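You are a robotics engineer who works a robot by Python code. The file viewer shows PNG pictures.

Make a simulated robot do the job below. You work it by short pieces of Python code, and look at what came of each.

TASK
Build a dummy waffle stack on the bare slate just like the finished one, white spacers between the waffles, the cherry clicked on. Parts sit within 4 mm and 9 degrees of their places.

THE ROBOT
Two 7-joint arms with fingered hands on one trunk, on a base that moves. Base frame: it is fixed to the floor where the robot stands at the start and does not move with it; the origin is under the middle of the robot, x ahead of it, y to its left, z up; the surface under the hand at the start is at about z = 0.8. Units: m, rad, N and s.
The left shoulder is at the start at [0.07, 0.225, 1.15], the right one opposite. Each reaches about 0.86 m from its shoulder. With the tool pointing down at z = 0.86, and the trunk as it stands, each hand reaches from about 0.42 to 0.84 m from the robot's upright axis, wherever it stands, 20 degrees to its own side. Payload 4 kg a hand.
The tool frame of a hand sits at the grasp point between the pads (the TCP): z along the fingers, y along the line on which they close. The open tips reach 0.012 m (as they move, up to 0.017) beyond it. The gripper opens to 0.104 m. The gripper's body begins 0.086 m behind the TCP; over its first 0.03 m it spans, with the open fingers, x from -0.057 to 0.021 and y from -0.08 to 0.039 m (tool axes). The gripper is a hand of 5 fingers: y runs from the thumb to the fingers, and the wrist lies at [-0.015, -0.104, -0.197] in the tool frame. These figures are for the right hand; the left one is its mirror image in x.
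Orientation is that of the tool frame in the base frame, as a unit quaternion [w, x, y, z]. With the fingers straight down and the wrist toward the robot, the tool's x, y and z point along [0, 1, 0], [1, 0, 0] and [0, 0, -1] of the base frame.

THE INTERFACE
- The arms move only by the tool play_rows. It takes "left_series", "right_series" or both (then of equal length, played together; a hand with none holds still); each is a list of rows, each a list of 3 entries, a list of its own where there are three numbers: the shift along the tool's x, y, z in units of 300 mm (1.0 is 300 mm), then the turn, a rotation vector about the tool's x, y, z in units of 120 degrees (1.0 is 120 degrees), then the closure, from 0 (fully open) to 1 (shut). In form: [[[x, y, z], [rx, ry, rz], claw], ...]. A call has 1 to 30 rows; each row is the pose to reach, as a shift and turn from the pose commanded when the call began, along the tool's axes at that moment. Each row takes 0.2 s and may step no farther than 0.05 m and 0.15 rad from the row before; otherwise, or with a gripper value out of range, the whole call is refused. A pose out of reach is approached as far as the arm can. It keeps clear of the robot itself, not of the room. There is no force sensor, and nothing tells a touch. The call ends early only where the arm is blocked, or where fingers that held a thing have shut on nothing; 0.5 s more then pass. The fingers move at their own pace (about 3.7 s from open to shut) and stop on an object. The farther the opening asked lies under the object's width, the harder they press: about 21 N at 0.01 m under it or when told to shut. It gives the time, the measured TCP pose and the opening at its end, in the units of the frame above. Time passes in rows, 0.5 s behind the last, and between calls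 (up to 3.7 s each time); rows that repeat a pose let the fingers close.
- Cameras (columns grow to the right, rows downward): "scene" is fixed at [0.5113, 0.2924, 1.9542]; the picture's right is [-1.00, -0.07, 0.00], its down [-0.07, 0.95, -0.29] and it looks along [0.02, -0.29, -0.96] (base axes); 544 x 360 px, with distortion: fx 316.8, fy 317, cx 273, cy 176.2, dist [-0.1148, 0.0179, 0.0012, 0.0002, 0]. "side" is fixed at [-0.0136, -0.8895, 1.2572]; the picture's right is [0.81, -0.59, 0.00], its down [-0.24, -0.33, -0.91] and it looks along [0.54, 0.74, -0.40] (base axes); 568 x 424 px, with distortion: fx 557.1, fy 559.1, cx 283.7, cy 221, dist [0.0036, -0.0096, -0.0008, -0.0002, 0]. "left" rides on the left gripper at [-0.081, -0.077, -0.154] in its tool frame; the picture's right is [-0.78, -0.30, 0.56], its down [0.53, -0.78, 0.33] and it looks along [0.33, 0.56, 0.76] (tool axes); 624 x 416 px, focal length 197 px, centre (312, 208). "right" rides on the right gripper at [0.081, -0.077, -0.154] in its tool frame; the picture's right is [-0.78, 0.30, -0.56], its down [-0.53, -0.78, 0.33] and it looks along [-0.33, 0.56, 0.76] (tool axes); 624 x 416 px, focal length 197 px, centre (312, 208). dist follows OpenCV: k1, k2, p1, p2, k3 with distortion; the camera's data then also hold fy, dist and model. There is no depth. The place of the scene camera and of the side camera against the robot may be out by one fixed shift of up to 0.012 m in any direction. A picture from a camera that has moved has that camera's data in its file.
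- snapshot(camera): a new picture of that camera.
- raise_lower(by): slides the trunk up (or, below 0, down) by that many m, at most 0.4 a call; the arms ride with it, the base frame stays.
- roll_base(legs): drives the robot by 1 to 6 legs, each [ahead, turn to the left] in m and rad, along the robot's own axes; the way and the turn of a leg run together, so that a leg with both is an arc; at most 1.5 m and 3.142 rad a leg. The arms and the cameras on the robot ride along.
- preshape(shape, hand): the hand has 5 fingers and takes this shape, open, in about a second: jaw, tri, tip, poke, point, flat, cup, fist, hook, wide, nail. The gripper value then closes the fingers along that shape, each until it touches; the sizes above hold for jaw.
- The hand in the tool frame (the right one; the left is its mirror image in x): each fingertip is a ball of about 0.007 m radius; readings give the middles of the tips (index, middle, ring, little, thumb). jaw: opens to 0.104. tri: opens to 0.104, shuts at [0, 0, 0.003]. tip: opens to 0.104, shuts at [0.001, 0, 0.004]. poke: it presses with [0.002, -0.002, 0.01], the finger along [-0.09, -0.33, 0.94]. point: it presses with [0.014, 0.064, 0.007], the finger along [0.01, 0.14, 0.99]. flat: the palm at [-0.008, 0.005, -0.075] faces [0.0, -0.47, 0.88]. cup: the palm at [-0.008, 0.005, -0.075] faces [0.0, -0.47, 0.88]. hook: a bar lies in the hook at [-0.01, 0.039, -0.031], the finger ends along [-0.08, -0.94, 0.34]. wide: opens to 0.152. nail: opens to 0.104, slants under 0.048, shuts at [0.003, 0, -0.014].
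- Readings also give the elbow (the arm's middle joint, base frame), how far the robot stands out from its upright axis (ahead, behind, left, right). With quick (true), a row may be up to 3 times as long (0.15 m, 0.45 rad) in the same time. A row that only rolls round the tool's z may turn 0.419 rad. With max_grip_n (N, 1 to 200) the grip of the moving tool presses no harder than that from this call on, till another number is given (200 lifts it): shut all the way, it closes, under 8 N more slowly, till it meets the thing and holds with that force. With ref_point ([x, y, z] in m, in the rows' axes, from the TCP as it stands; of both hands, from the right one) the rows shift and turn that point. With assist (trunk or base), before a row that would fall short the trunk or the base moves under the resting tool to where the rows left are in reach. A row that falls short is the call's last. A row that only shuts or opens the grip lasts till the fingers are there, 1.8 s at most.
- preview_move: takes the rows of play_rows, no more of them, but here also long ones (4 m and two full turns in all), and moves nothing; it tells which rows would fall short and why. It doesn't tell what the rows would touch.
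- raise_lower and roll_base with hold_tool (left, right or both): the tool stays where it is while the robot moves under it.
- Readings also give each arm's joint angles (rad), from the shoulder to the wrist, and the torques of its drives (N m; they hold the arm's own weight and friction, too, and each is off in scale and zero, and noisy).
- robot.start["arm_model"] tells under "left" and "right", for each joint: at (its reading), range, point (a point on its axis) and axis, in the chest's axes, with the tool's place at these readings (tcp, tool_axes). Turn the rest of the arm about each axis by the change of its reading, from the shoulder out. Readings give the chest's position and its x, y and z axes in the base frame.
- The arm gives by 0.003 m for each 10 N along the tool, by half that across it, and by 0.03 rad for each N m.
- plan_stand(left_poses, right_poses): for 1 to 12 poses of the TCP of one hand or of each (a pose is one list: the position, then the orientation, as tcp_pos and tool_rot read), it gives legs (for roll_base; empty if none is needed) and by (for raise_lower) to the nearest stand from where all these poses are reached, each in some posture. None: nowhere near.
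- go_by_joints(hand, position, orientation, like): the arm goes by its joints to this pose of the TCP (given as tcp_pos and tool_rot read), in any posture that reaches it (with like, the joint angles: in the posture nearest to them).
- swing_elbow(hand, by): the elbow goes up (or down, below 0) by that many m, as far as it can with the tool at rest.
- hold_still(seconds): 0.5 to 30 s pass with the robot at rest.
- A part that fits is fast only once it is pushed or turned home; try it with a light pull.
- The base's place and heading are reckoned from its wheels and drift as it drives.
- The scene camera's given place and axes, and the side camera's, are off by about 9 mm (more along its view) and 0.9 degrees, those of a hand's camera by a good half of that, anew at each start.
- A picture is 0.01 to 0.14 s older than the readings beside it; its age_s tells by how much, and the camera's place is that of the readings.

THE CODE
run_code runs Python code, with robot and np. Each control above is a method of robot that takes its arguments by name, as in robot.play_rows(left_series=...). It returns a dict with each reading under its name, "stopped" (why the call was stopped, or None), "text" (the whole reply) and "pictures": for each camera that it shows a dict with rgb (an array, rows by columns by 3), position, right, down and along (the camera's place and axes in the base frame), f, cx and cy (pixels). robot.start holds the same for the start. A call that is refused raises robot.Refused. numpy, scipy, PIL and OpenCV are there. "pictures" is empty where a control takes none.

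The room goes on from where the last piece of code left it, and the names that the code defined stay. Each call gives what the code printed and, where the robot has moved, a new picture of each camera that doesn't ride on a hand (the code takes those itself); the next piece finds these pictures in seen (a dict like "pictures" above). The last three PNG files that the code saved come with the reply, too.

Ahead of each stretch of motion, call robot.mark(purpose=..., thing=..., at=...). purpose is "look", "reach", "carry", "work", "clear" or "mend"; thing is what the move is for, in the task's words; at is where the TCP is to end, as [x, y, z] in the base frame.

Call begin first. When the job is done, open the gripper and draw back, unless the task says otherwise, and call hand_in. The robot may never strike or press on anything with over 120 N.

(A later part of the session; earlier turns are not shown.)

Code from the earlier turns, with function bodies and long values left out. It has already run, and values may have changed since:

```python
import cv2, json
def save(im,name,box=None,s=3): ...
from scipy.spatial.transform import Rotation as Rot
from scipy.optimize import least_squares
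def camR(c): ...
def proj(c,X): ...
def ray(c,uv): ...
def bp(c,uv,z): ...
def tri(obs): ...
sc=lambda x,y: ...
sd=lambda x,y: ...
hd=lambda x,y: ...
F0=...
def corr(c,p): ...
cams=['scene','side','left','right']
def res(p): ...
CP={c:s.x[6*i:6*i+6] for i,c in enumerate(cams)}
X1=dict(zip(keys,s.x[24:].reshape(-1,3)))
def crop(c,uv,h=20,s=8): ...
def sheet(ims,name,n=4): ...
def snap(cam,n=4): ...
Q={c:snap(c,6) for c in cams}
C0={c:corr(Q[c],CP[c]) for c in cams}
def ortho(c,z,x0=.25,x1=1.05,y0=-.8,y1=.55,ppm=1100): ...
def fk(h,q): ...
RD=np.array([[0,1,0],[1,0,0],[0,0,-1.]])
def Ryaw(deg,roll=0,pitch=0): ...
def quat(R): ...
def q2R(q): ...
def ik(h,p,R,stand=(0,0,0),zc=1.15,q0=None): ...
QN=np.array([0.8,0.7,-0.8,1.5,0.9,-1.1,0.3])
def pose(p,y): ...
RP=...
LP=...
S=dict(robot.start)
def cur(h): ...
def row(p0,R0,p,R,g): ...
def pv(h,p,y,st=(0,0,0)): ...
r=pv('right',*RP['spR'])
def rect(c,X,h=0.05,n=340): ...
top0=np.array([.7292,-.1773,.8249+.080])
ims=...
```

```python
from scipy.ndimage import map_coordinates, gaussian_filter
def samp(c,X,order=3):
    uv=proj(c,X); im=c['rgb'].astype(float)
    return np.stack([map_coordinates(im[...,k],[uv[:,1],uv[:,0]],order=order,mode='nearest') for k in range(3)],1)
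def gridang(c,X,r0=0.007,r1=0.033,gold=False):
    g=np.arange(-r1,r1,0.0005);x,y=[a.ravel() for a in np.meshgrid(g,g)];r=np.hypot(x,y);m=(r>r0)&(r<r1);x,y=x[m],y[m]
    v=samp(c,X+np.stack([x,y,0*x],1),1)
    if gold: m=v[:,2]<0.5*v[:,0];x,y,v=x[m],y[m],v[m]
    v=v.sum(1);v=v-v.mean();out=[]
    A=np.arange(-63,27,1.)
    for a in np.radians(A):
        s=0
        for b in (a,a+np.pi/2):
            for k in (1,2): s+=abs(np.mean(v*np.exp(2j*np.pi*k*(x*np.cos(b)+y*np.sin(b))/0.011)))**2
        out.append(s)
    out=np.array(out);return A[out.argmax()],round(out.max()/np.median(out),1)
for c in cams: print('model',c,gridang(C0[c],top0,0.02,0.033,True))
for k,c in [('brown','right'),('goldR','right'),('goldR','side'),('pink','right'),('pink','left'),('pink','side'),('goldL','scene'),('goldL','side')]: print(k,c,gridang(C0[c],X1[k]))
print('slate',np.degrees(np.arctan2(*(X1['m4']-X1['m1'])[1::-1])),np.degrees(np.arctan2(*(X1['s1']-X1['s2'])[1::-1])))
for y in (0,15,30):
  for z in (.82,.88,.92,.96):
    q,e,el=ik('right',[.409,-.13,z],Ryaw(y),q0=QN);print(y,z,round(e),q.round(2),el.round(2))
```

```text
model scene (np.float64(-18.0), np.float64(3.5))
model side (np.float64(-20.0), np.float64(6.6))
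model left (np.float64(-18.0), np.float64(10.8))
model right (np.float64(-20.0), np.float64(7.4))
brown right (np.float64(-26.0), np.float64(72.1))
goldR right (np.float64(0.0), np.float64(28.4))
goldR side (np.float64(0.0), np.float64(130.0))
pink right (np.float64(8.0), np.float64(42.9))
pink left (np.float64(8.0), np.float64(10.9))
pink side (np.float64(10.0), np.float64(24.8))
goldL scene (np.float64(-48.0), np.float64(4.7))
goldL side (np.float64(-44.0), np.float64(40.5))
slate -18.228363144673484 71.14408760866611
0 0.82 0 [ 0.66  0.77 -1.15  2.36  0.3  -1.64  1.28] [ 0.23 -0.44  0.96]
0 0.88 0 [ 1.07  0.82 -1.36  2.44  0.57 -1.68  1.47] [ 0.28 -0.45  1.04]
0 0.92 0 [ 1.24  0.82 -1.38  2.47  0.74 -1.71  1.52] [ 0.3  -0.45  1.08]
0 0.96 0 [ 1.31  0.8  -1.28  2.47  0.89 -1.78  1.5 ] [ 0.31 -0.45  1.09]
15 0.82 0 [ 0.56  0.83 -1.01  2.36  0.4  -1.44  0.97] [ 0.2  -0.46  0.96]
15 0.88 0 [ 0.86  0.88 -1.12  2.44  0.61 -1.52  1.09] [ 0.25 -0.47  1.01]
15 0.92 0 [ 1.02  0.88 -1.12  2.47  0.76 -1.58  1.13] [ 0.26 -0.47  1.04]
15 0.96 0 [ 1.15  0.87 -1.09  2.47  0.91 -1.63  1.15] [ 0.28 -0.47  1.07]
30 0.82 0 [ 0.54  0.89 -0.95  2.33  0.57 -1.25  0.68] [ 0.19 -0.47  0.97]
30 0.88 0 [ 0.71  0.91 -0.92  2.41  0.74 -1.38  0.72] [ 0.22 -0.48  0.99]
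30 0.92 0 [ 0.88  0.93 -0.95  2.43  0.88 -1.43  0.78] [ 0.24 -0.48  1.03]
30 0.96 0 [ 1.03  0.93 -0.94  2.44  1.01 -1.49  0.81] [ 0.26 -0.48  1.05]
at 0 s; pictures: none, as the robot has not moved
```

```python
LOG=[]
def upd(r,show=None):
    for k,v in r.items():
        if k not in('pictures','text'): S[k]=v
    LOG.append({k:v for k,v in r.items() if k!='pictures'})
    if r['stopped']: print('STOPPED',r['stopped'])
    if show:
        h=show;p,R=cur(h);print('t',S['time_s'],h,p,'ypr',ypr(R),'open',S[h+'_opening'],'q',S[h+'_joint angles'],'tq',S[h+'_joint torques'],'chest',S['chest position'])
    return r
def ypr(R): return np.round(Rot.from_matrix(R@RD.T).as_euler('ZYX',degrees=True),2)
VIEWS=[]
def view(cam,n=3):
    c=snap(cam,n);c.pop('_all');c['cam']=cam;c['S']=dict(S);c['id']=len(VIEWS);VIEWS.append(c);return c
for c in cams:
    v=dict(Q[c]);v['cam']=c;v['S']=dict(S);v['id']=len(VIEWS);VIEWS.append(v)
robot.mark(purpose='reach',thing='brown waffle',at=[0.409,-0.13,0.82])
r=upd(robot.preshape(shape='tri',hand='right'),'right');print(r['right_fingertips'])
p=[.409,-.135,.93];q,e,el=ik('right',p,Ryaw(8),q0=QN);print(q,e,el)
r=upd(robot.go_by_joints(hand='right',position=[.409,-.135,.95],orientation=quat(Ryaw(8)),like=list(map(float,q))),'right') if False else None
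q0=np.array(S['right_joint angles'])
for z in (.93,.96):
  q,e,el=ik('right',[.409,-.135,z],Ryaw(8),q0=QN)
  for t in np.linspace(0,1,11):
    a,b,pts=fk('right',q0+(q-q0)*t);print(round(t,1),a+[0,0,1.15],ypr(b))
```

```text
t 0.9 right [ 0.4529 -0.3481  1.1325] ypr [-0.16  0.08  0.08] open 0.1022 q [0.033, 2.011, 0.321, 2.08, 1.74, -1.112, 0.674] tq [7.04, 9.23, 5.41, -3.23, -0.22, 0.6, 0.05] chest [0.0001, 0.0002, 1.1507]
[[0.0092, 0.0584, 0.0025], [-0.0086, 0.0586, 0.0041], [-0.0248, -0.0086, -0.0499], [-0.0368, -0.0084, -0.0556], [0.0003, -0.0591, 0.0022]]
[ 1.0946  0.866  -1.1685  2.4799  0.7664 -1.6671  1.2763] 0.011656178768127762 [ 0.2759 -0.4643  1.0527]
0.0 [ 0.4538 -0.3472  1.1318] [-0.07 -0.07  0.01]
0.1 [ 0.4414 -0.3716  1.0962] [-5.05  2.09  1.81]
0.2 [ 0.4313 -0.3801  1.0586] [-8.33  4.48  3.49]
0.3 [ 0.4246 -0.374   1.0222] [-9.97  6.76  4.88]
0.4 [ 0.4212 -0.3554  0.9898] [-10.12   8.6    5.87]
0.5 [ 0.4202 -0.327   0.9633] [-8.99  9.7   6.38]
0.6 [ 0.4203 -0.2917  0.9439] [-6.82  9.86  6.35]
0.7 [ 0.4203 -0.2523  0.9317] [-3.87  8.96  5.72]
0.8 [ 0.4188 -0.2117  0.9261] [-0.34  6.97  4.46]
0.9 [ 0.4151 -0.172   0.926 ] [3.63 3.94 2.55]
1.0 [ 0.409 -0.135  0.93 ] [8. 0. 0.]
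0.0 [ 0.4538 -0.3472  1.1318] [-0.07 -0.07  0.01]
0.1 [ 0.4403 -0.3696  1.1002] [-5.14  1.91  2.46]
0.2 [ 0.4299 -0.3759  1.0664] [-8.41  4.2   4.79]
0.3 [ 0.4236 -0.3677  1.0339] [-9.96  6.44  6.77]
0.4 [ 0.4209 -0.3473  1.0054] [-9.95  8.28  8.21]
0.5 [ 0.4205 -0.3177  0.9829] [-8.65  9.4   8.99]
0.6 [ 0.4209 -0.2819  0.9671] [-6.36  9.59  8.99]
0.7 [ 0.4207 -0.2432  0.958 ] [-3.37  8.73  8.12]
0.8 [ 0.4189 -0.2043  0.9546] [0.1  6.8  6.33]
0.9 [ 0.4149 -0.1677  0.9558] [3.9  3.85 3.62]
1.0 [ 0.409 -0.135  0.96 ] [8. 0. 0.]
at 1 s; pictures: scene, side
```

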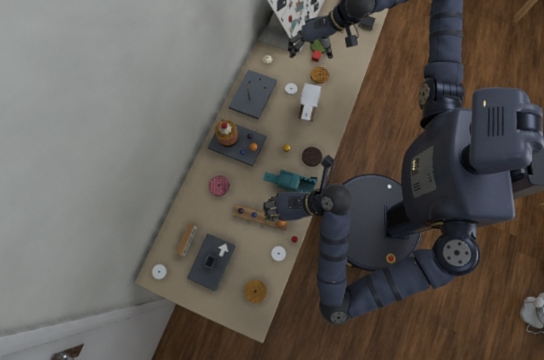

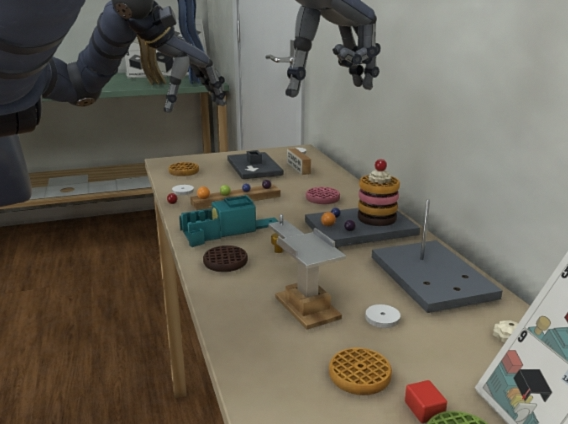

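```python
p=[.409,-.135,1.0];q,e,el=ik('right',p,Ryaw(4),q0=QN);print(q,e,el)
r=upd(robot.go_by_joints(hand='right',position=p,orientation=quat(Ryaw(4)),like=list(map(float,q))),'right')
CMD={'right':[np.array(p),Ryaw(4),0.0],'left':[*cur('left'),0.0]}
v=view('right');view('side');view('scene')
save(v['rgb'],'a.png',None,2.4)
```

```text
[ 1.3115  0.8092 -1.0897  2.4679  1.0176 -1.8213  1.3694] 0.0068856546591945025 [ 0.3047 -0.4515  1.0975]
t 4.1 right [ 0.4095 -0.1339  0.9998] ypr [4.05 0.08 0.08] open 0.1022 q [1.403, 0.838, -1.187, 2.468, 1.045, -1.758, 1.408] tq [11.69, -0.12, 4.86, -0.44, -0.49, 0.26, 0.02] chest [0.0002, 0.0002, 1.1506]
at 4 s; pictures: scene, side, a.png
```

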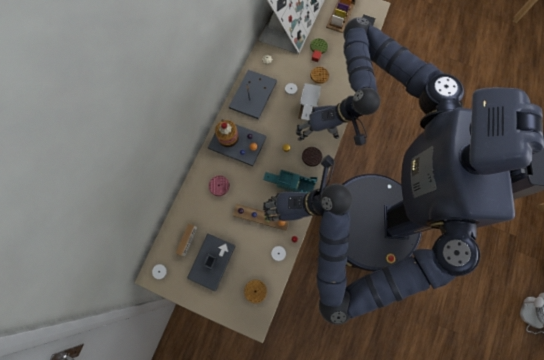

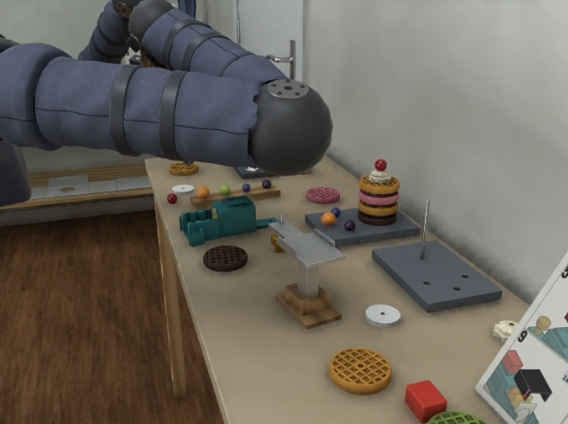

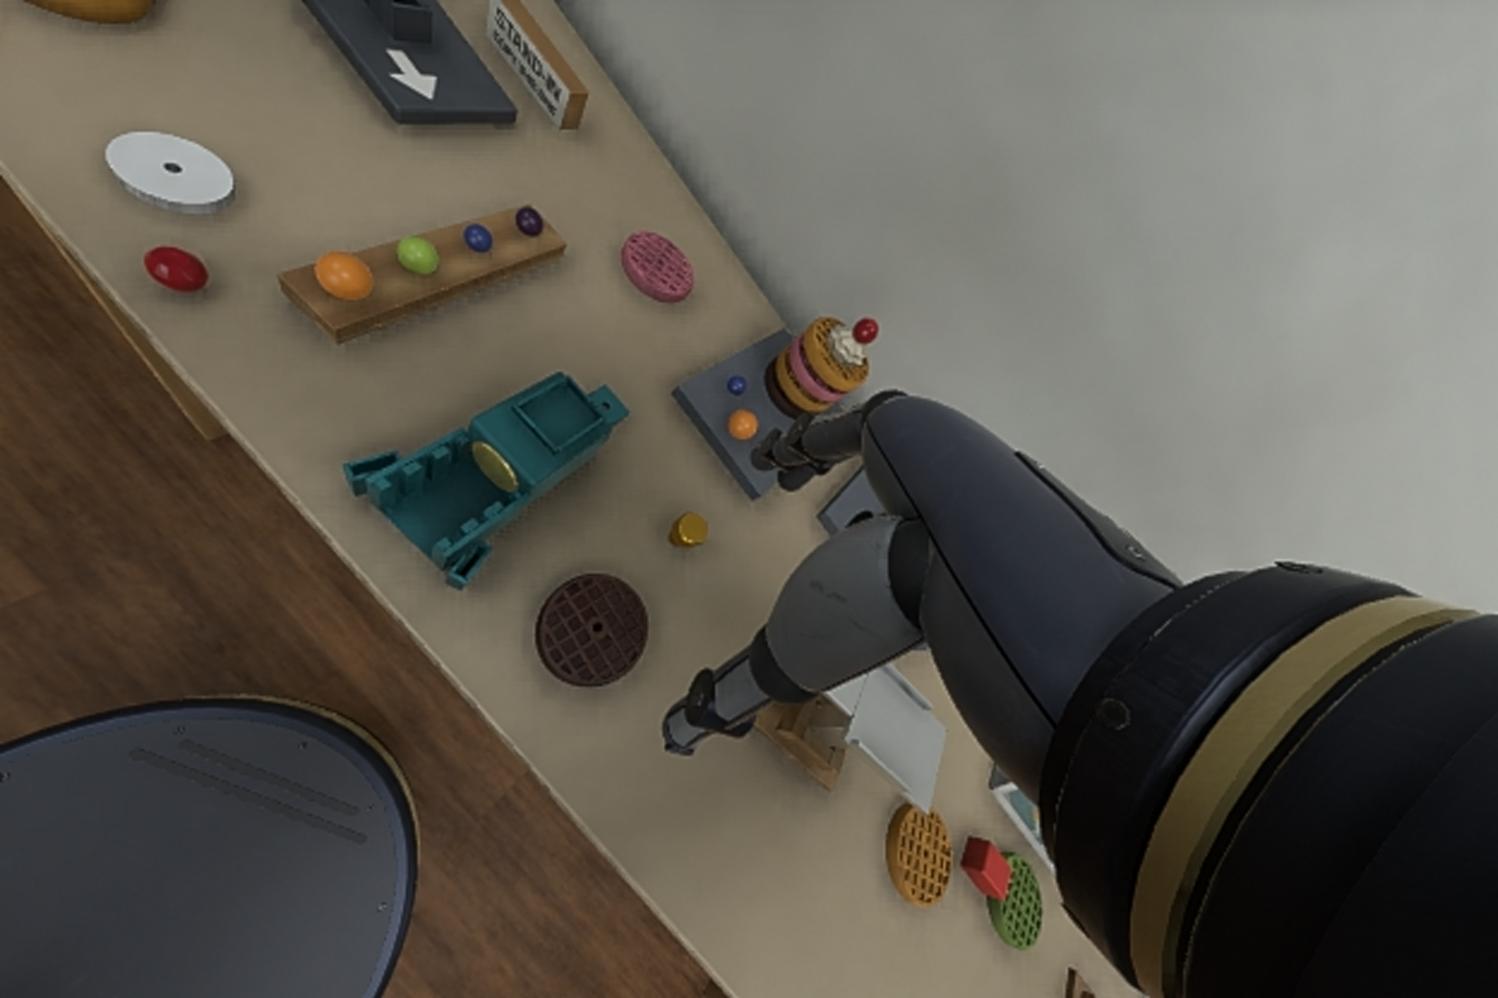

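```python
from scipy.signal import fftconvolve
from scipy.sparse import lil_matrix
def fitcirc(c,X,r,kind='sphere',search=3.0,band=1.8,normal=None,fixr=False,dbg=None,amask=None):
    # circle fit in a plane through X; returns centre, radius, inlier share, rms(px)
    X=np.array(X,float);d=X-c['position'];L=np.linalg.norm(d);d/=L
    n=d if kind=='sphere' else (np.array([0,0,-1.]) if normal is None else np.array(normal))
    e1=np.cross(n,[1,0,0.]);e1/=np.linalg.norm(e1);e2=np.cross(n,e1)
    if d@c['along']<0.3: return None
    uv=proj(c,[X,X+e1*1e-3,X+e2*1e-3]);J=(uv[1:]-uv[0]).T/1e-3;px=1/np.sqrt(abs(np.linalg.det(J)))
    H,W=c['rgb'].shape[:2];m=r/px*.8+2
    if not(m<uv[0,0]<W-m and m<uv[0,1]<H-m): return None
    st=px/4;N=int((r+(search+band+2)*px)/st);g=np.arange(-N,N+1)*st;a,b=np.meshgrid(g,g)
    im=samp(c,X+a.reshape(-1,1)*e1+b.reshape(-1,1)*e2).reshape(2*N+1,2*N+1,3)
    ims=gaussian_filter(im,(1,1,0));gy,gx=np.gradient(ims,axis=(0,1))
    th=np.linspace(0,2*np.pi,72,endpoint=False)
    if amask is not None: th=th[amask(np.cos(th)[:,None]*e1+np.sin(th)[:,None]*e2)]
    cs,sn=np.cos(th),np.sin(th)
    def G(x,y,cs,sn):
        v=np.stack([map_coordinates(gx[...,k],[y/st+N,x/st+N],order=1)*cs+map_coordinates(gy[...,k],[y/st+N,x/st+N],order=1)*sn for k in range(3)],-1)
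        if kind=='hole': return np.maximum(v.sum(-1),0)
        return np.linalg.norm(v,axis=-1)
    o=np.arange(-search,search+.01,.5)*px;ox,oy=[z.ravel() for z in np.meshgrid(o,o)]
    s_=np.sqrt(G(ox[:,None]+r*cs,oy[:,None]+r*sn,cs,sn)).mean(1);i=s_.argmax();p=np.array([ox[i],oy[i],r])
    for it in range(3):
        t=p[2]+np.linspace(-band,band,37)*px;t=t[t>0]
        v=G(p[0]+t[:,None]*cs,p[1]+t[:,None]*sn,cs,sn);vw=v*np.exp(-.5*((t-p[2])/(band*px))**2)[:,None]
        k=vw.argmax(0);w=np.maximum(v-.6*v[k,np.arange(len(k))],0)*(abs(t[:,None]-t[k])<.9*px)
        te=(w*t[:,None]).sum(0)/(w.sum(0)+1e-9);ex,ey=p[0]+te*cs,p[1]+te*sn;wt=np.minimum(v.max(0)/(np.median(v.max(0))+1e-9),1)
        f=lambda z:np.r_[wt*(np.hypot(ex-z[0]*px,ey-z[1]*px)/px-z[2]),(z[2]-r/px)*(30 if fixr else .5)]
        s=least_squares(f,p/px,loss='cauchy',f_scale=.25);p=s.x*px
    e=np.hypot(ex-p[0],ey-p[1])/px-p[2]/px;inl=(abs(e)<.45)&(wt>.3)
    if dbg is not None:
        z=240/(2*N+1);o=cv2.resize(np.clip(im,0,255).astype(np.uint8),(240,240),interpolation=cv2.INTER_CUBIC)
        for t_ in np.linspace(0,2*np.pi,24,endpoint=False): cv2.circle(o,(int(((p[0]+p[2]*np.cos(t_))/st+N+.5)*z),int(((p[1]+p[2]*np.sin(t_))/st+N+.5)*z)),1,(0,255,0),-1)
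        dbg.append(o)
    Xc=X+p[0]*e1+p[1]*e2
    return dict(X=Xc,uv=proj(c,Xc)[0],r=p[2],inl=inl.mean(),ang=p[2]/L,g=float(np.median(v.max(0))),px=px)
FE={'brown':('hole',.0035),'goldR':('hole',.0035),'goldL':('hole',.0035),'pink':('hole',.0035),'spR':('hole',.0035),'spM':('hole',.0035),'spF':('hole',.0035),'cream':('hole',.0035),
'h1':('hole',.0045),'h2':('hole',.0045),'h3':('hole',.0045),'cherry':('sphere',.0115),'cherry0':('sphere',.0115),'or':('sphere',.0135),'or0':('sphere',.0135),'bl':('sphere',.0095),'bl0':('sphere',.0095),'pu':('sphere',.0105),'pu0':('sphere',.0105),'gr':('sphere',.0115)}
XW={k:v.copy() for k,v in X1.items()}
STAND=0;SP={0:np.zeros(3)};VP={};OBS=[]
for v in VIEWS: v['st']=0
def stT(st,sp=None):
    sp=SP[st] if sp is None else sp
    R=Rot.from_euler('z',sp[2]).as_matrix();c0=np.array([.1,0,0]);return R,c0-R@c0+[sp[0],sp[1],0]
def CC(v,cp=None,vp=None,sp=None):
    c=corr(v,CP[v['cam']] if cp is None else cp)
    if v['cam'] in('left','right'):
        vp=VP.get(v['id'],np.zeros(6)) if vp is None else vp
        t=np.array(v['S'][v['cam']+'_tcp_pos']);Rv=Rot.from_rotvec(vp[3:]).as_matrix();Rs,ts=stT(v['st'],sp)
        c['position']=Rs@(t+vp[:3]+Rv@(c['position']-t))+ts
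        for k in('right','down','along'): c[k]=Rs@Rv@c[k]
    return c
def view(cam,n=3):
    c=snap(cam,n);c.pop('_all');c['cam']=cam;c['S']=dict(S);c['id']=len(VIEWS);c['st']=STAND;VIEWS.append(c);return c
def detect(v,names=None,search=3,dbg=None):
    c=CC(v);out=[]
    for k in (names or FE):
        d=[];f=fitcirc(c,XW[k],FE[k][1],FE[k][0],search,dbg=d)
        if f is None: continue
        ok=f['inl']>.62 and abs(f['r']-FE[k][1])<max(.0012,.6*f['px']) and f['g']>2
        if dbg is not None and (ok or names):
            cv2.putText(d[0],'%d %s %.1f %.2f'%(v['id'],k,f['r']*1e3,f['inl']),(2,14),0,.5,(255,255,0) if ok else (255,0,0));dbg+=d
        if ok: out.append(dict(v=v['id'],k=k,uv=f['uv'],s=.2 if FE[k][0]=='sphere' else .3,r=f['r']))
    return out
dbg=[]
for i in (0,1,2,3,4): OBS+=detect(VIEWS[i],dbg=dbg)
sheet(dbg[:42],'a.png',7);sheet(dbg[42:],'b.png',7)
```

```text
at 4 s; pictures: a.png, b.png
```

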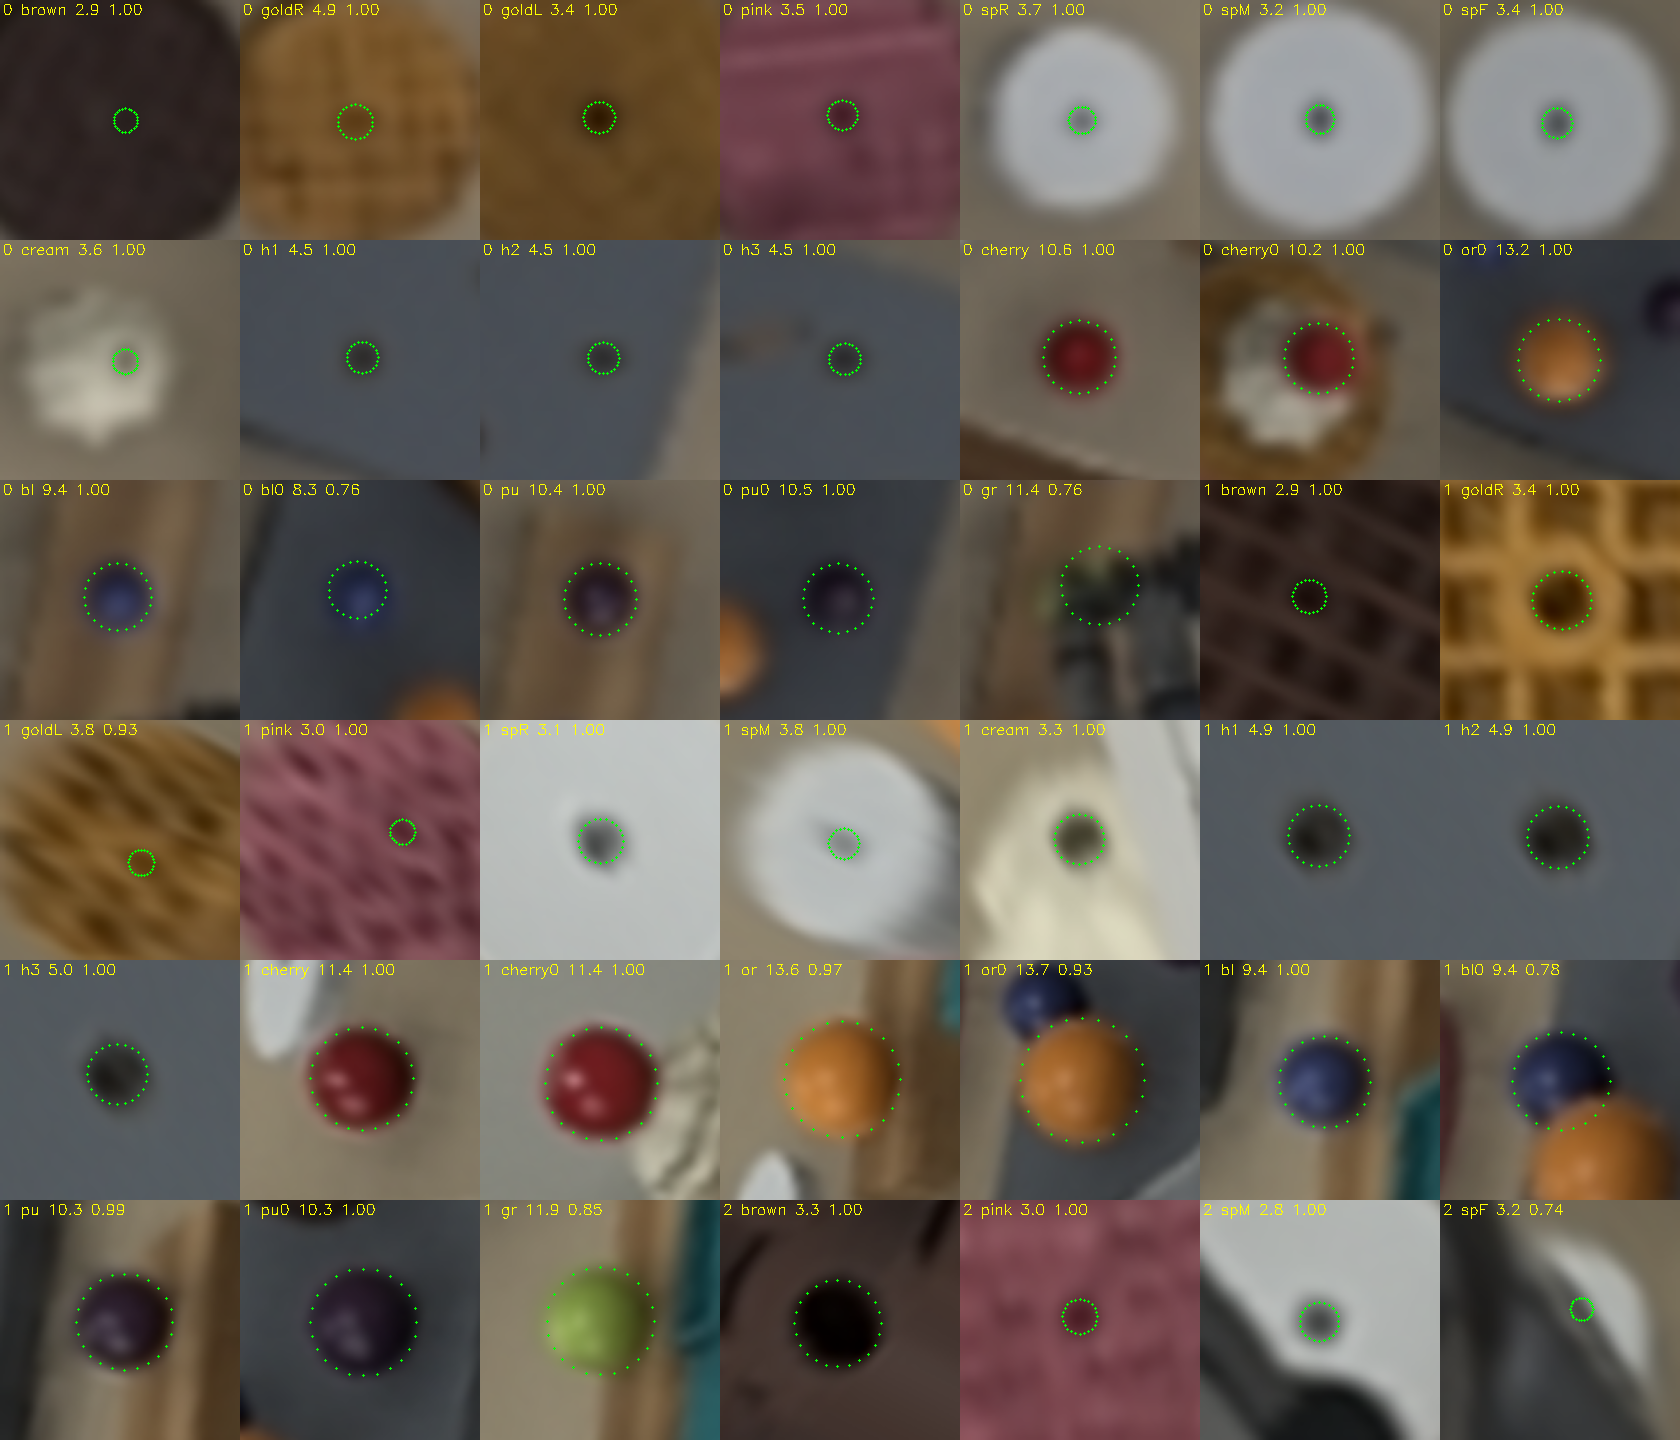

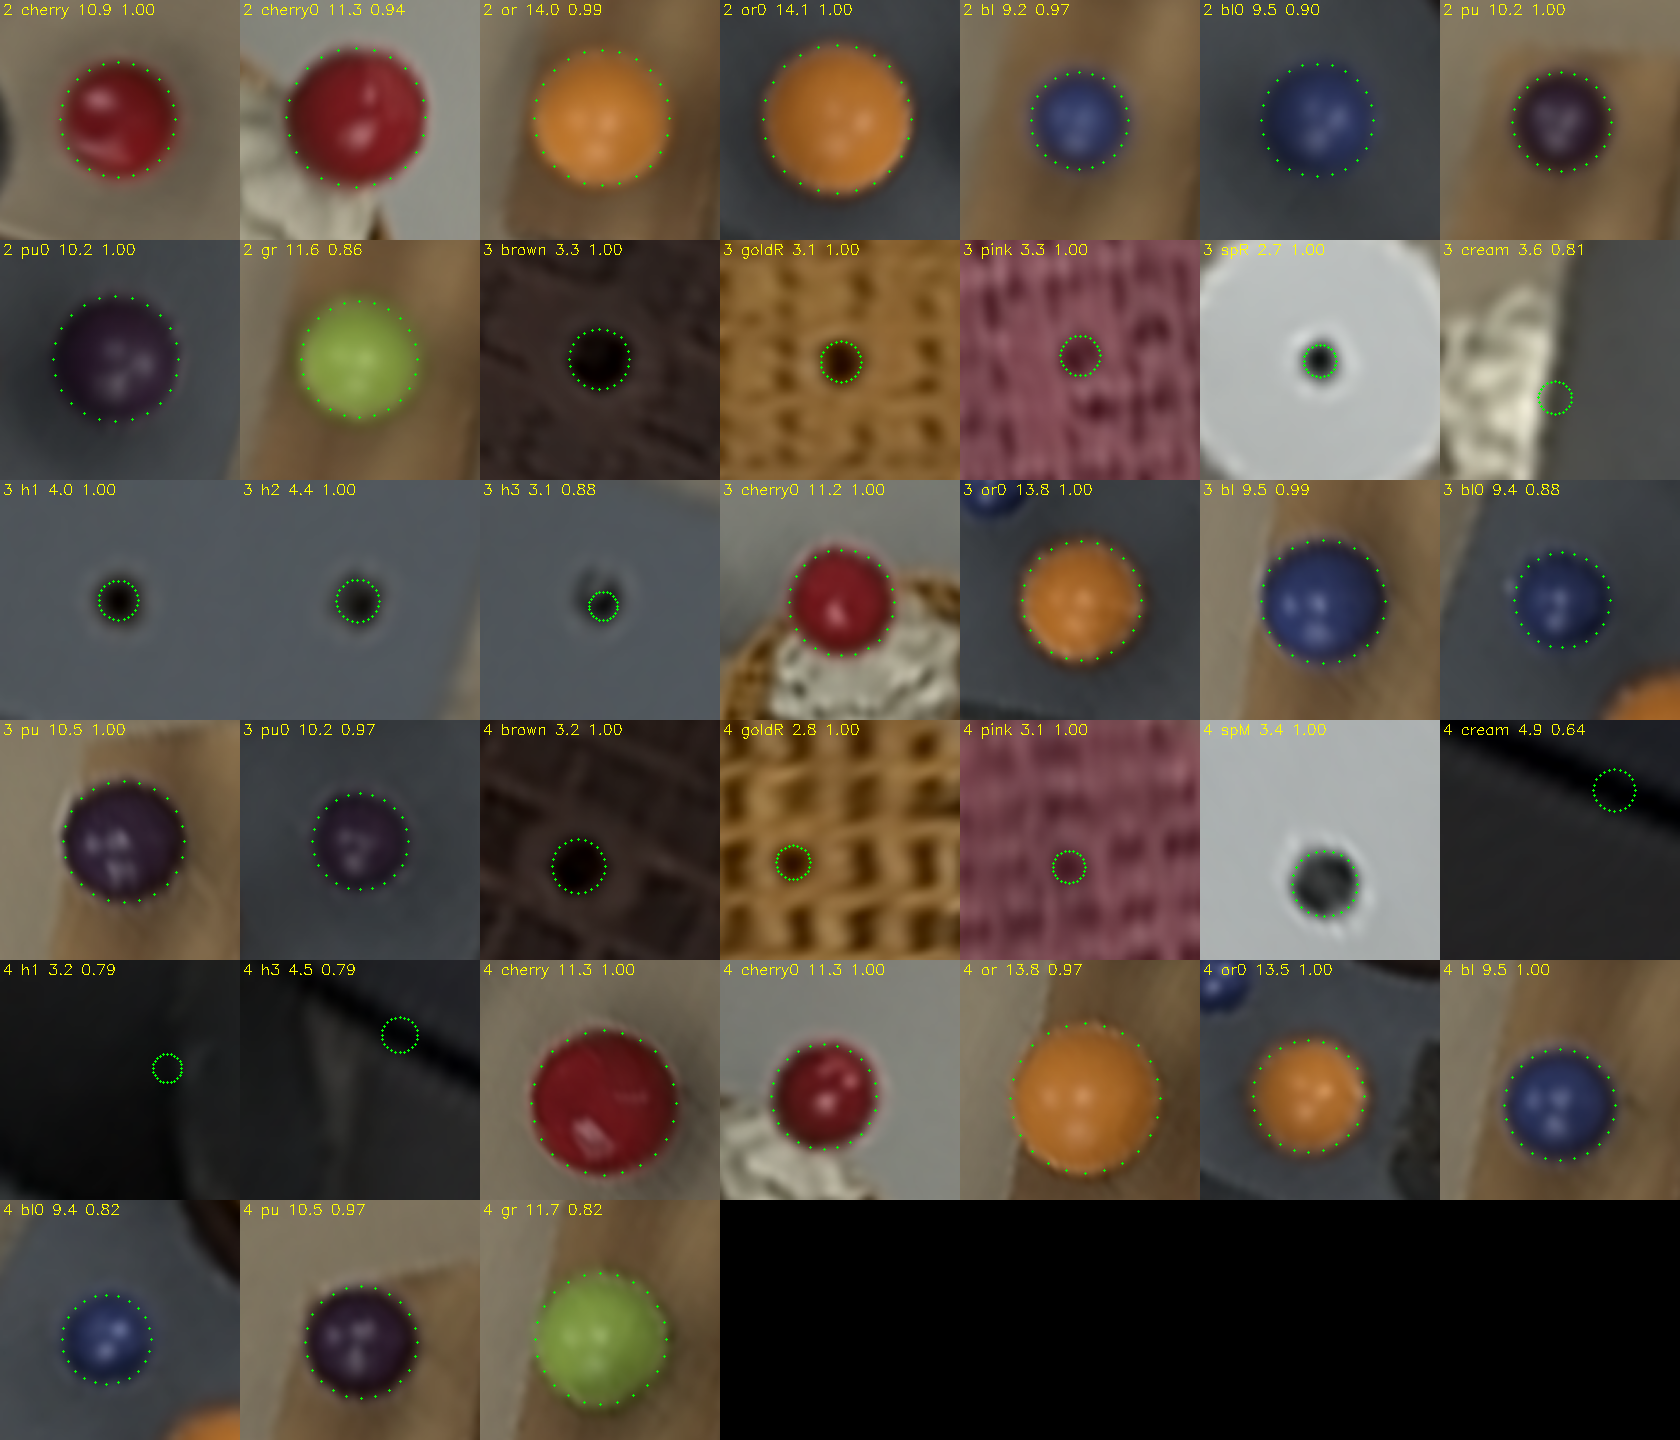

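```python
def drop(*L):
    global OBS
    OBS=[o for o in OBS if (o['v'],o['k']) not in L]
drop((0,'gr'),(0,'bl0'),(0,'goldR'),(0,'brown'),(1,'brown'),(1,'goldL'),(1,'pink'),(2,'spF'),(3,'cream'),(3,'h3'),(4,'cream'),(4,'h1'),(4,'h3'),(4,'pink'))
for k in ['rodbase','rodtop','s1','s2','s3','s4','m1','m2','m3','m4','t1','t2']:
    for c,uv in F0[k].items(): OBS.append(dict(v=cams.index(c),k=k,uv=uv,s=.7))
OBS.append(dict(v=1,k='goldL',uv=F0['goldL']['side'],s=.7));OBS.append(dict(v=1,k='spF',uv=F0['spF']['side'],s=.7))
for k,r in dict(brown=.0033,goldR=.0033,goldL=.0033,pink=.0033,spR=.0033,spM=.0033,spF=.0033,cream=.0033,h1=.0048,h2=.0048,h3=.0048,cherry=.0114,cherry0=.0114,bl=.0095,bl0=.0095,pu=.0104,pu0=.0104,gr=.0118,or0=.0139).items(): FE[k]=(FE[k][0],r)
FE['or']=('sphere',.0139)
GROUPS=[['rodbase','h1','h2','h3','s1','s2','s3','s4','m1','m2','m3','m4'],['brown','goldR','goldL','pink'],['spR','spM','spF'],['t1','t2']]
TOBS=[]  # (view, hand, point in tool frame, uv, sigma)
def BA(verbose=True):
    ks=sorted({o['k'] for o in OBS});vs=sorted({o['v'] for o in OBS}|{o[0] for o in TOBS});hv=[i for i in vs if VIEWS[i]['cam'] in('left','right')];sts=[s for s in SP if s>0]
    i1=24;i2=i1+3*len(ks);i3=i2+6*len(hv)
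    p=np.concatenate([CP[c] for c in cams]+[XW[k] for k in ks]+[VP.get(i,np.zeros(6)) for i in hv]+[SP[s] for s in sts])
    by={i:[o for o in OBS if o['v']==i] for i in vs}
    def vres(i,p):
        v=VIEWS[i];ci=cams.index(v['cam']);O=by[i]
        sp=p[i3+3*sts.index(v['st']):][:3] if v['st']>0 else np.zeros(3)
        c=CC(v,p[6*ci:6*ci+6],p[i2+6*hv.index(i):][:6] if i in hv else None,sp);r=[]
        if O:
            X=p[i1:i2].reshape(-1,3)[[ks.index(o['k']) for o in O]]
            r.append(((proj(c,X)-np.array([o['uv'] for o in O]))/np.array([o['s'] for o in O])[:,None]))
            for j,o in enumerate(O):
                if 'n' in o: r[0][j]=[r[0][j]@o['n'],0]
        for (j,h,pt,uv,s) in TOBS:
            if j==i:
                X=np.array(v['S'][h+'_tcp_pos'])+q2R(v['S'][h+'_tool_rot'])@pt
                if v['cam']==h: r.append((proj(corr(v,p[6*ci:6*ci+6]),X)-uv)/s)
                else:
                    Rs,ts=stT(v['st'],sp);r.append((proj(c,Rs@X+ts)-uv)/s)
        return np.concatenate(r).ravel()
    def pres(p):
        X=dict(zip(ks,p[i1:i2].reshape(-1,3)));r=[]
        for i in range(4):
            r+=[p[6*i:6*i+3]/(np.array([.008,.008,.012]) if i<2 else np.array([.003,.003,.004])),p[6*i+3:6*i+6]/(.009 if i<2 else .005)]
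        for g in GROUPS:
            z=np.array([X[k][2] for k in g if k in X]);r.append((z-z.mean())/.0002)
        for k in X:
            if k.startswith('rod') and k!='rodbase': r.append((X[k]-X['rodbase'])[:2]/.0002)
        r.append((p[i2:i3].reshape(-1,6)/([.0004]*3+[.0012]*3)).ravel());r.append(p[i3:]/.02)
        r.append((p[i1:i2]-np.concatenate([XW[k] for k in ks]))/.05)
        return np.concatenate(r)
    for it in range(8):
        H=np.zeros((len(p),len(p)));g=np.zeros(len(p));RES={}
        for i in vs:
            v=VIEWS[i];ci=cams.index(v['cam']);idx=list(range(6*ci,6*ci+6))
            for k in {o['k'] for o in by[i]}: idx+=list(range(i1+3*ks.index(k),i1+3*ks.index(k)+3))
            if i in hv: idx+=list(range(i2+6*hv.index(i),i2+6*hv.index(i)+6))
            if v['st']>0: idx+=list(range(i3+3*sts.index(v['st']),i3+3*sts.index(v['st'])+3))
            r=vres(i,p);J=np.zeros((len(r),len(idx)));RES[i]=r.reshape(-1,2)
            for a,j in enumerate(idx):
                q=p.copy();q[j]+=1e-6;J[:,a]=(vres(i,q)-r)/1e-6
            w=np.repeat(1/(1+(RES[i]**2).sum(1)/(5 if it>1 else 200)),2)
            H[np.ix_(idx,idx)]+=J.T@(J*w[:,None]);g[idx]+=J.T@(w*r)
        r=pres(p)
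        if it==0: JP=np.stack([(pres(p+1e-6*e)-r)/1e-6 for e in np.eye(len(p))],1)
        H+=JP.T@JP;g+=JP.T@r;p=p-np.linalg.solve(H,g)
    sg=np.sqrt(np.diag(np.linalg.inv(H)))
    for i,c in enumerate(cams): CP[c]=p[6*i:6*i+6]
    for i,k in enumerate(ks): XW[k]=p[i1+3*i:i1+3*i+3]
    for a,i in enumerate(hv): VP[i]=p[i2+6*a:i2+6*a+6]
    for a,s in enumerate(sts): SP[s]=p[i3+3*a:i3+3*a+3]
    if verbose:
        for i,c in enumerate(cams): print(c,(CP[c]*1e3).round(1),(sg[6*i:6*i+6]*1e3).round(1))
        for i in hv[-4:]: print('vp',i,(VP[i]*1e3).round(1),'n',len(by[i]))
        print('stands',SP)
        print('outl',[(i,o['k'],np.round(RES[i][j]*o['s'],1).tolist()) for i in vs for j,o in enumerate(by[i]) if np.linalg.norm(RES[i][j])>3.5])
        for k in (ks if verbose is True else verbose): print(k,XW[k],(sg[i1+3*ks.index(k):][:3]*1e3).round(1))
    return RES
RES=BA()
def tips(v,h):
    return np.array(v['S'][h+'_tcp_pos'])+np.array(v['S'][h+'_fingertips'])@q2R(v['S'][h+'_tool_rot']).T
def overlay(c,X,rs,h=25,s=8,ctr=None,gam=.7):
    uv0=np.round(proj(c,np.mean(X,0) if ctr is None else ctr)[0]);im=crop(c,uv0,h,s);im=(255*(im/255.)**gam).astype(np.uint8)
    for x,r in zip(X,rs):
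        d=x-c['position'];d/=np.linalg.norm(d)
        if r<0: d=np.array([0,0,1.])
        e1=np.cross(d,[1,0,0]);e1/=np.linalg.norm(e1);e2=np.cross(d,e1);t=np.linspace(0,2*np.pi,32)[:,None]
        for uv in proj(c,x+abs(r)*(np.cos(t)*e1+np.sin(t)*e2)): cv2.circle(im,tuple(int(a) for a in (uv-uv0+h+.5)*s),1,(0,255,0),-1)
    return im
ims=[]
for i,h,js in [(4,'right',[0,1]),(4,'right',[4]),(2,'left',[0,1]),(2,'left',[4]),(1,'right',[0,1,2]),(1,'right',[4]),(1,'left',[0,1,2]),(1,'left',[4])]:
    v=VIEWS[i];ims.append(overlay(CC(v),tips(v,h)[js],[.007]*3,24,8))
sheet(ims,'a.png')
```

```text
scene [ -2.3   0.2  10.1 -10.1  -9.5   0.8] [5.2 4.1 3.8 3.2 4.5 2.8]
side [  0.5   5.1 -13.5   8.6  -2.8   0.2] [3.2 3.  3.4 1.8 2.5 2.3]
left [-1.5 -0.2  7.5  6.1 -6.3 -4.9] [2.1 2.1 2.5 2.6 2.8 2.5]
right [  3.1   2.3  -6.8  -3.2  -2.9 -10.9] [2.1 2.1 2.4 2.7 2.  2. ]
vp 2 [ 0.1  0.  -0.  -0.  -0.5  0.1] n 19
vp 3 [-0.3 -0.  -0.1  0.1  0.8  0.5] n 21
vp 4 [ 0.3  0.   0.2 -0.3 -0.4  0. ] n 11
stands {0: array([0., 0., 0.])}
outl []
bl [0.606  0.1102 0.8273] [2.6 2.3 2.7]
bl0 [ 0.6721 -0.1214  0.8284] [2.6 2.3 2.7]
brown [ 0.4084 -0.1311  0.816 ] [2.3 2.1 2.6]
cherry [0.4571 0.1846 0.8121] [2.4 2.4 2.7]
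cherry0 [ 0.7329 -0.178   0.9308] [2.6 2.3 2.6]
cream [ 0.6152 -0.5587  0.8215] [3.  2.6 2.8]
goldL [0.5798 0.3714 0.8159] [2.9 3.  2.7]
goldR [ 0.3893 -0.4968  0.8159] [2.5 2.4 2.6]
gr [0.5569 0.12   0.8289] [2.5 2.3 2.7]
h1 [ 0.6124 -0.4107  0.8191] [2.7 2.4 2.7]
h2 [ 0.6361 -0.4504  0.8191] [2.8 2.4 2.7]
h3 [ 0.6787 -0.433   0.8191] [2.9 2.5 2.7]
m1 [ 0.6285 -0.0771  0.8191] [2.7 2.3 2.7]
m2 [ 0.5893 -0.1989  0.8191] [2.7 2.3 2.7]
m3 [ 0.7695 -0.2568  0.8191] [3.4 2.8 2.7]
m4 [ 0.807  -0.1353  0.8191] [3.4 2.7 2.7]
or [0.5075 0.1293 0.8313] [2.4 2.3 2.7]
or0 [ 0.6326 -0.1455  0.8321] [2.5 2.2 2.6]
pink [0.748  0.0097 0.8159] [2.9 2.4 2.6]
pu [0.655  0.1003 0.8284] [2.7 2.4 2.7]
pu0 [ 0.6503 -0.1879  0.8294] [2.6 2.2 2.6]
rodbase [ 0.6685 -0.3508  0.8191] [2.7 2.4 2.7]
rodtop [ 0.6685 -0.3508  0.9287] [2.7 2.4 2.8]
s1 [ 0.6272 -0.273   0.8191] [2.7 2.4 2.7]
s2 [ 0.5664 -0.4532  0.8191] [2.8 2.6 2.7]
s3 [ 0.6887 -0.494   0.8191] [3.2 2.7 2.7]
s4 [ 0.7483 -0.3146  0.819 ] [3.  2.5 2.7]
spF [0.9254 0.3364 0.8096] [3.7 3.2 2.7]
spM [0.5097 0.2381 0.8096] [2.5 2.6 2.7]
spR [ 0.5048 -0.4216  0.8096] [2.6 2.3 2.7]
t1 [0.5414 0.5374 0.7998] [3.1 4.1 3.3]
t2 [1.0119 0.3824 0.7998] [4.4 4.  3.3]
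at 4 s; pictures: a.png
```

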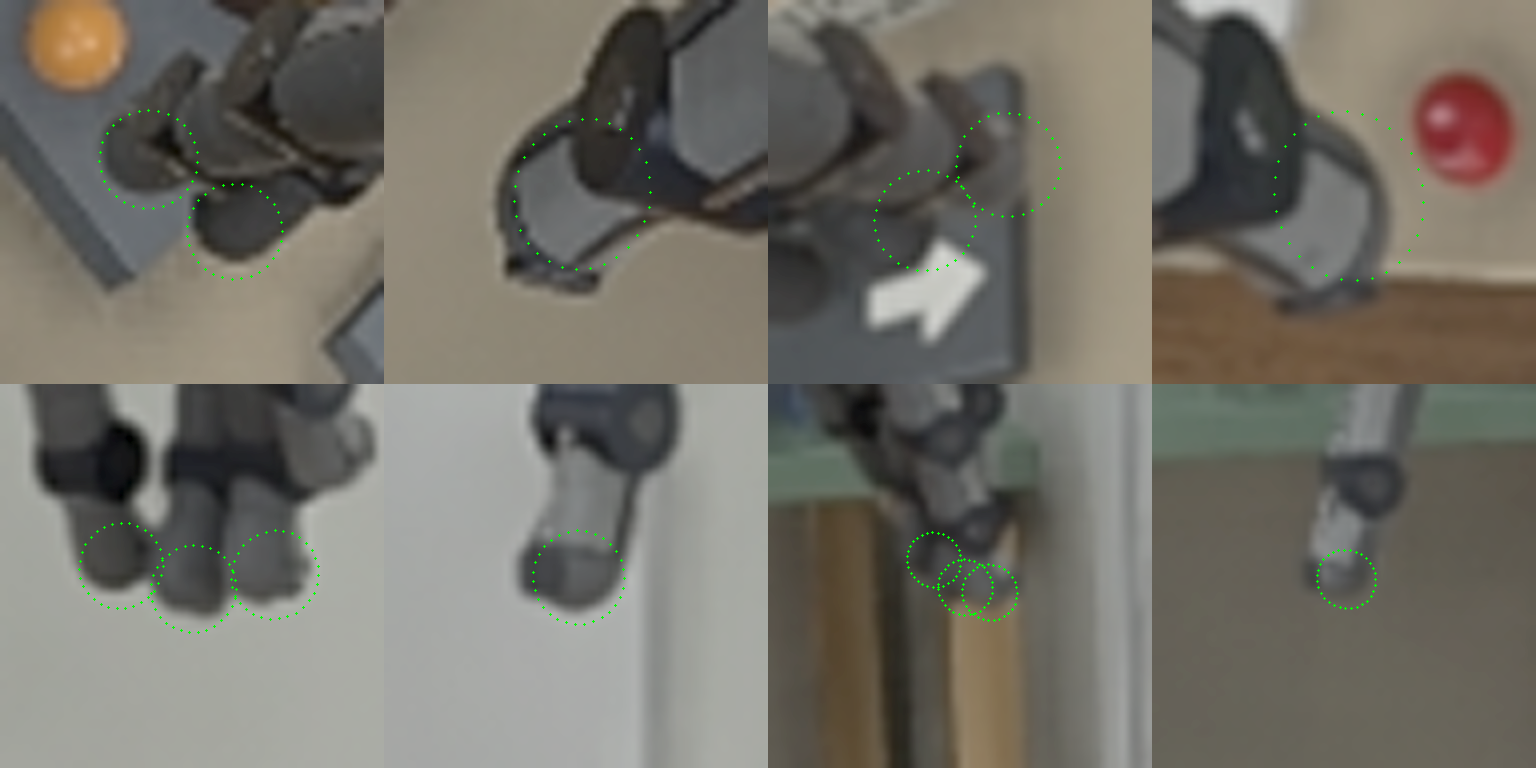

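```python
for i,h,j,d,s in [(4,'right',0,(-6,-7),.7),(4,'right',1,(-2,-13),.7),(4,'right',4,(-15,3),1.5),(2,'left',0,(-23,8),1),(2,'left',1,(-30,5),1),(2,'left',4,(-32,5),1.5),(1,'right',0,(-6,-10),.8),(1,'right',1,(-3,-10),.8),(1,'right',2,(-10,-8),.8),(1,'right',4,(-2,-10),.8),(1,'left',4,(-6,-7),.8)]:
    v=VIEWS[i];uv=proj(CC(v),tips(v,h)[j])[0]+np.array(d)/8;TOBS.append((i,h,np.array(v['S'][h+'_fingertips'][j]),uv,s))
RES=BA(['brown','rodtop','rodbase','spR','cherry','t1'])
from scipy.spatial.transform import Slerp
def path(h,wps,vmax=.04,wmax=.12,rad=.03,ease=True):
    """wps: list of (p,R,g); smooth rows through them"""
    p0,R0,g0=CMD[h];W=[(p0,R0,g0)]
    for p,R,g in wps: W.append((np.array(W[-1][0] if p is None else p,float),W[-1][1] if R is None else R,W[-1][2] if g is None else g))
    D=[max(np.linalg.norm(b[0]-a[0]),Rot.from_matrix(a[1].T@b[1]).magnitude()*vmax/wmax,abs(b[2]-a[2])*vmax/.12,1e-6) for a,b in zip(W,W[1:])]
    s=np.r_[0,np.cumsum(D)];u=np.linspace(0,s[-1],400)
    V=np.array([np.r_[w[0],Rot.from_matrix(R0.T@w[1]).as_rotvec(),w[2]] for w in W]);V=np.stack([np.interp(u,s,V[:,k]) for k in range(7)],1)
    if len(W)>2:
        m=min(int(rad/s[-1]*400),150)
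        if m>0:
            E=np.vstack([2*V[0]-V[m:0:-1],V,2*V[-1]-V[-2:-m-2:-1]]);V=np.stack([np.convolve(E[:,k],np.ones(2*m+1)/(2*m+1),'valid') for k in range(7)],1)
    n=max(1,int(np.ceil(s[-1]/vmax-1e-6)));w=np.ones(n)
    if ease and n>2: w=np.r_[.5,np.ones(n-1),.55,.25]
    t=np.cumsum(w)/w.sum()*s[-1];V=np.stack([np.interp(t,u,V[:,k]) for k in range(7)],1)
    return [(x[:3],R0@Rot.from_rotvec(x[3:6]).as_matrix(),float(np.clip(x[6],0,1))) for x in V]
def play(preview=False,show=True,grip=None,**paths):
    n=max(len(p) for p in paths.values());paths={h:p+[p[-1]]*(n-len(p)) for h,p in paths.items()}
    if preview:
        idx=np.unique(np.linspace(0,n-1,min(n,30)).round().astype(int))
        t=robot.preview_move(**{h+'_series':[row(CMD[h][0],CMD[h][1],*p[i]) for i in idx] for h,p in paths.items()})['text']
        ok=t.startswith('every row')
        if not ok: print(t[:900])
        return ok
    for a in range(0,n,30):
        kw={h+'_series':[row(CMD[h][0],CMD[h][1],*x) for x in p[a:a+30]] for h,p in paths.items()}
        if grip: kw['max_grip_n']=grip
        r=upd(robot.play_rows(**kw))
        for h,p in paths.items(): CMD[h]=list(p[a:a+30][-1])
        extra=[l for l in r['text'].split('\n') if l.split(':')[0] not in robot.start]
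        if extra: print(extra)
        if r['stopped']: raise RuntimeError(r['text'])
    if show:
        for h in paths: stat(h)
    return r
def stat(h):
    p,R=cur(h);print('t',S['time_s'],h,p,'err',((p-CMD[h][0])*1e3).round(1),'ypr',ypr(R),'open',S[h+'_opening'],'\n   q',S[h+'_joint angles'],'tq',S[h+'_joint torques'],'chest',S['chest position'][2],'\n   tips',[S[h+'_fingertips'][j] for j in (0,1,4)])
def go(h,wps,grip=None,show=True,**kw):
    p=path(h,wps,**kw)
    assert play(preview=True,**{h:p})
    return play(grip=grip,show=show,**{h:p})
b=XW['brown']
go('right',[([b[0],b[1],.85],Ryaw(4),.08)])
v=view('right');view('side')
dbg=[];new=detect(v,dbg=dbg);sheet(dbg,'b.png',7);save(v['rgb'],'a.png',None,2.4)
```

```text
scene [-2.2 -1.2 13.5 -9.7 -9.4  1.3] [5.  3.8 2.6 3.2 4.4 2.3]
side [  0.9   6.5 -13.6   8.4  -2.    0.2] [1.7 1.4 2.2 1.5 1.9 2.1]
left [ 1.3 -0.9  8.   7.  -6.3 -4.8] [0.8 0.8 0.9 2.5 2.6 2. ]
right [  3.9   3.2  -4.9  -4.4  -2.8 -11. ] [0.6 0.7 0.9 2.4 1.8 1.7]
vp 2 [ 0.1  0.1  0.   0.1 -0.6  0.2] n 19
vp 3 [-0.4  0.  -0.2  0.3  0.9  0.5] n 21
vp 4 [ 0.2 -0.1  0.2 -0.4 -0.5 -0.1] n 11
stands {0: array([0., 0., 0.])}
outl []
brown [ 0.4086 -0.1331  0.8151] [0.8 0.6 1.1]
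rodtop [ 0.6682 -0.3527  0.9276] [1.2 1.  1.4]
rodbase [ 0.6682 -0.3527  0.8182] [1.2 1.  1.1]
spR [ 0.5047 -0.4234  0.8086] [1.1 0.9 1.1]
cherry [0.4573 0.182  0.8111] [0.9 1.1 1.2]
t1 [0.5417 0.5342 0.7987] [2.  3.1 2.2]
["right joints allow a turn about the tool's z of: [1.396, -4.363]"]
t 5.8 right [ 0.4061 -0.1328  0.8487] err [-2.5  0.3 -1.3] ypr [4.05 0.16 0.17] open 0.0951 
   q [1.068, 0.871, -1.477, 2.421, 0.499, -1.536, 1.452] tq [10.94, 1.52, 4.6, 3.02, -0.56, 0.19, 0.05] chest 1.1499 
   tips [[0.0073, 0.0493, 0.0055], [-0.0092, 0.0551, 0.0046], [0.0004, -0.0547, 0.0029]]
at 6 s; pictures: scene, side, b.png, a.png
```

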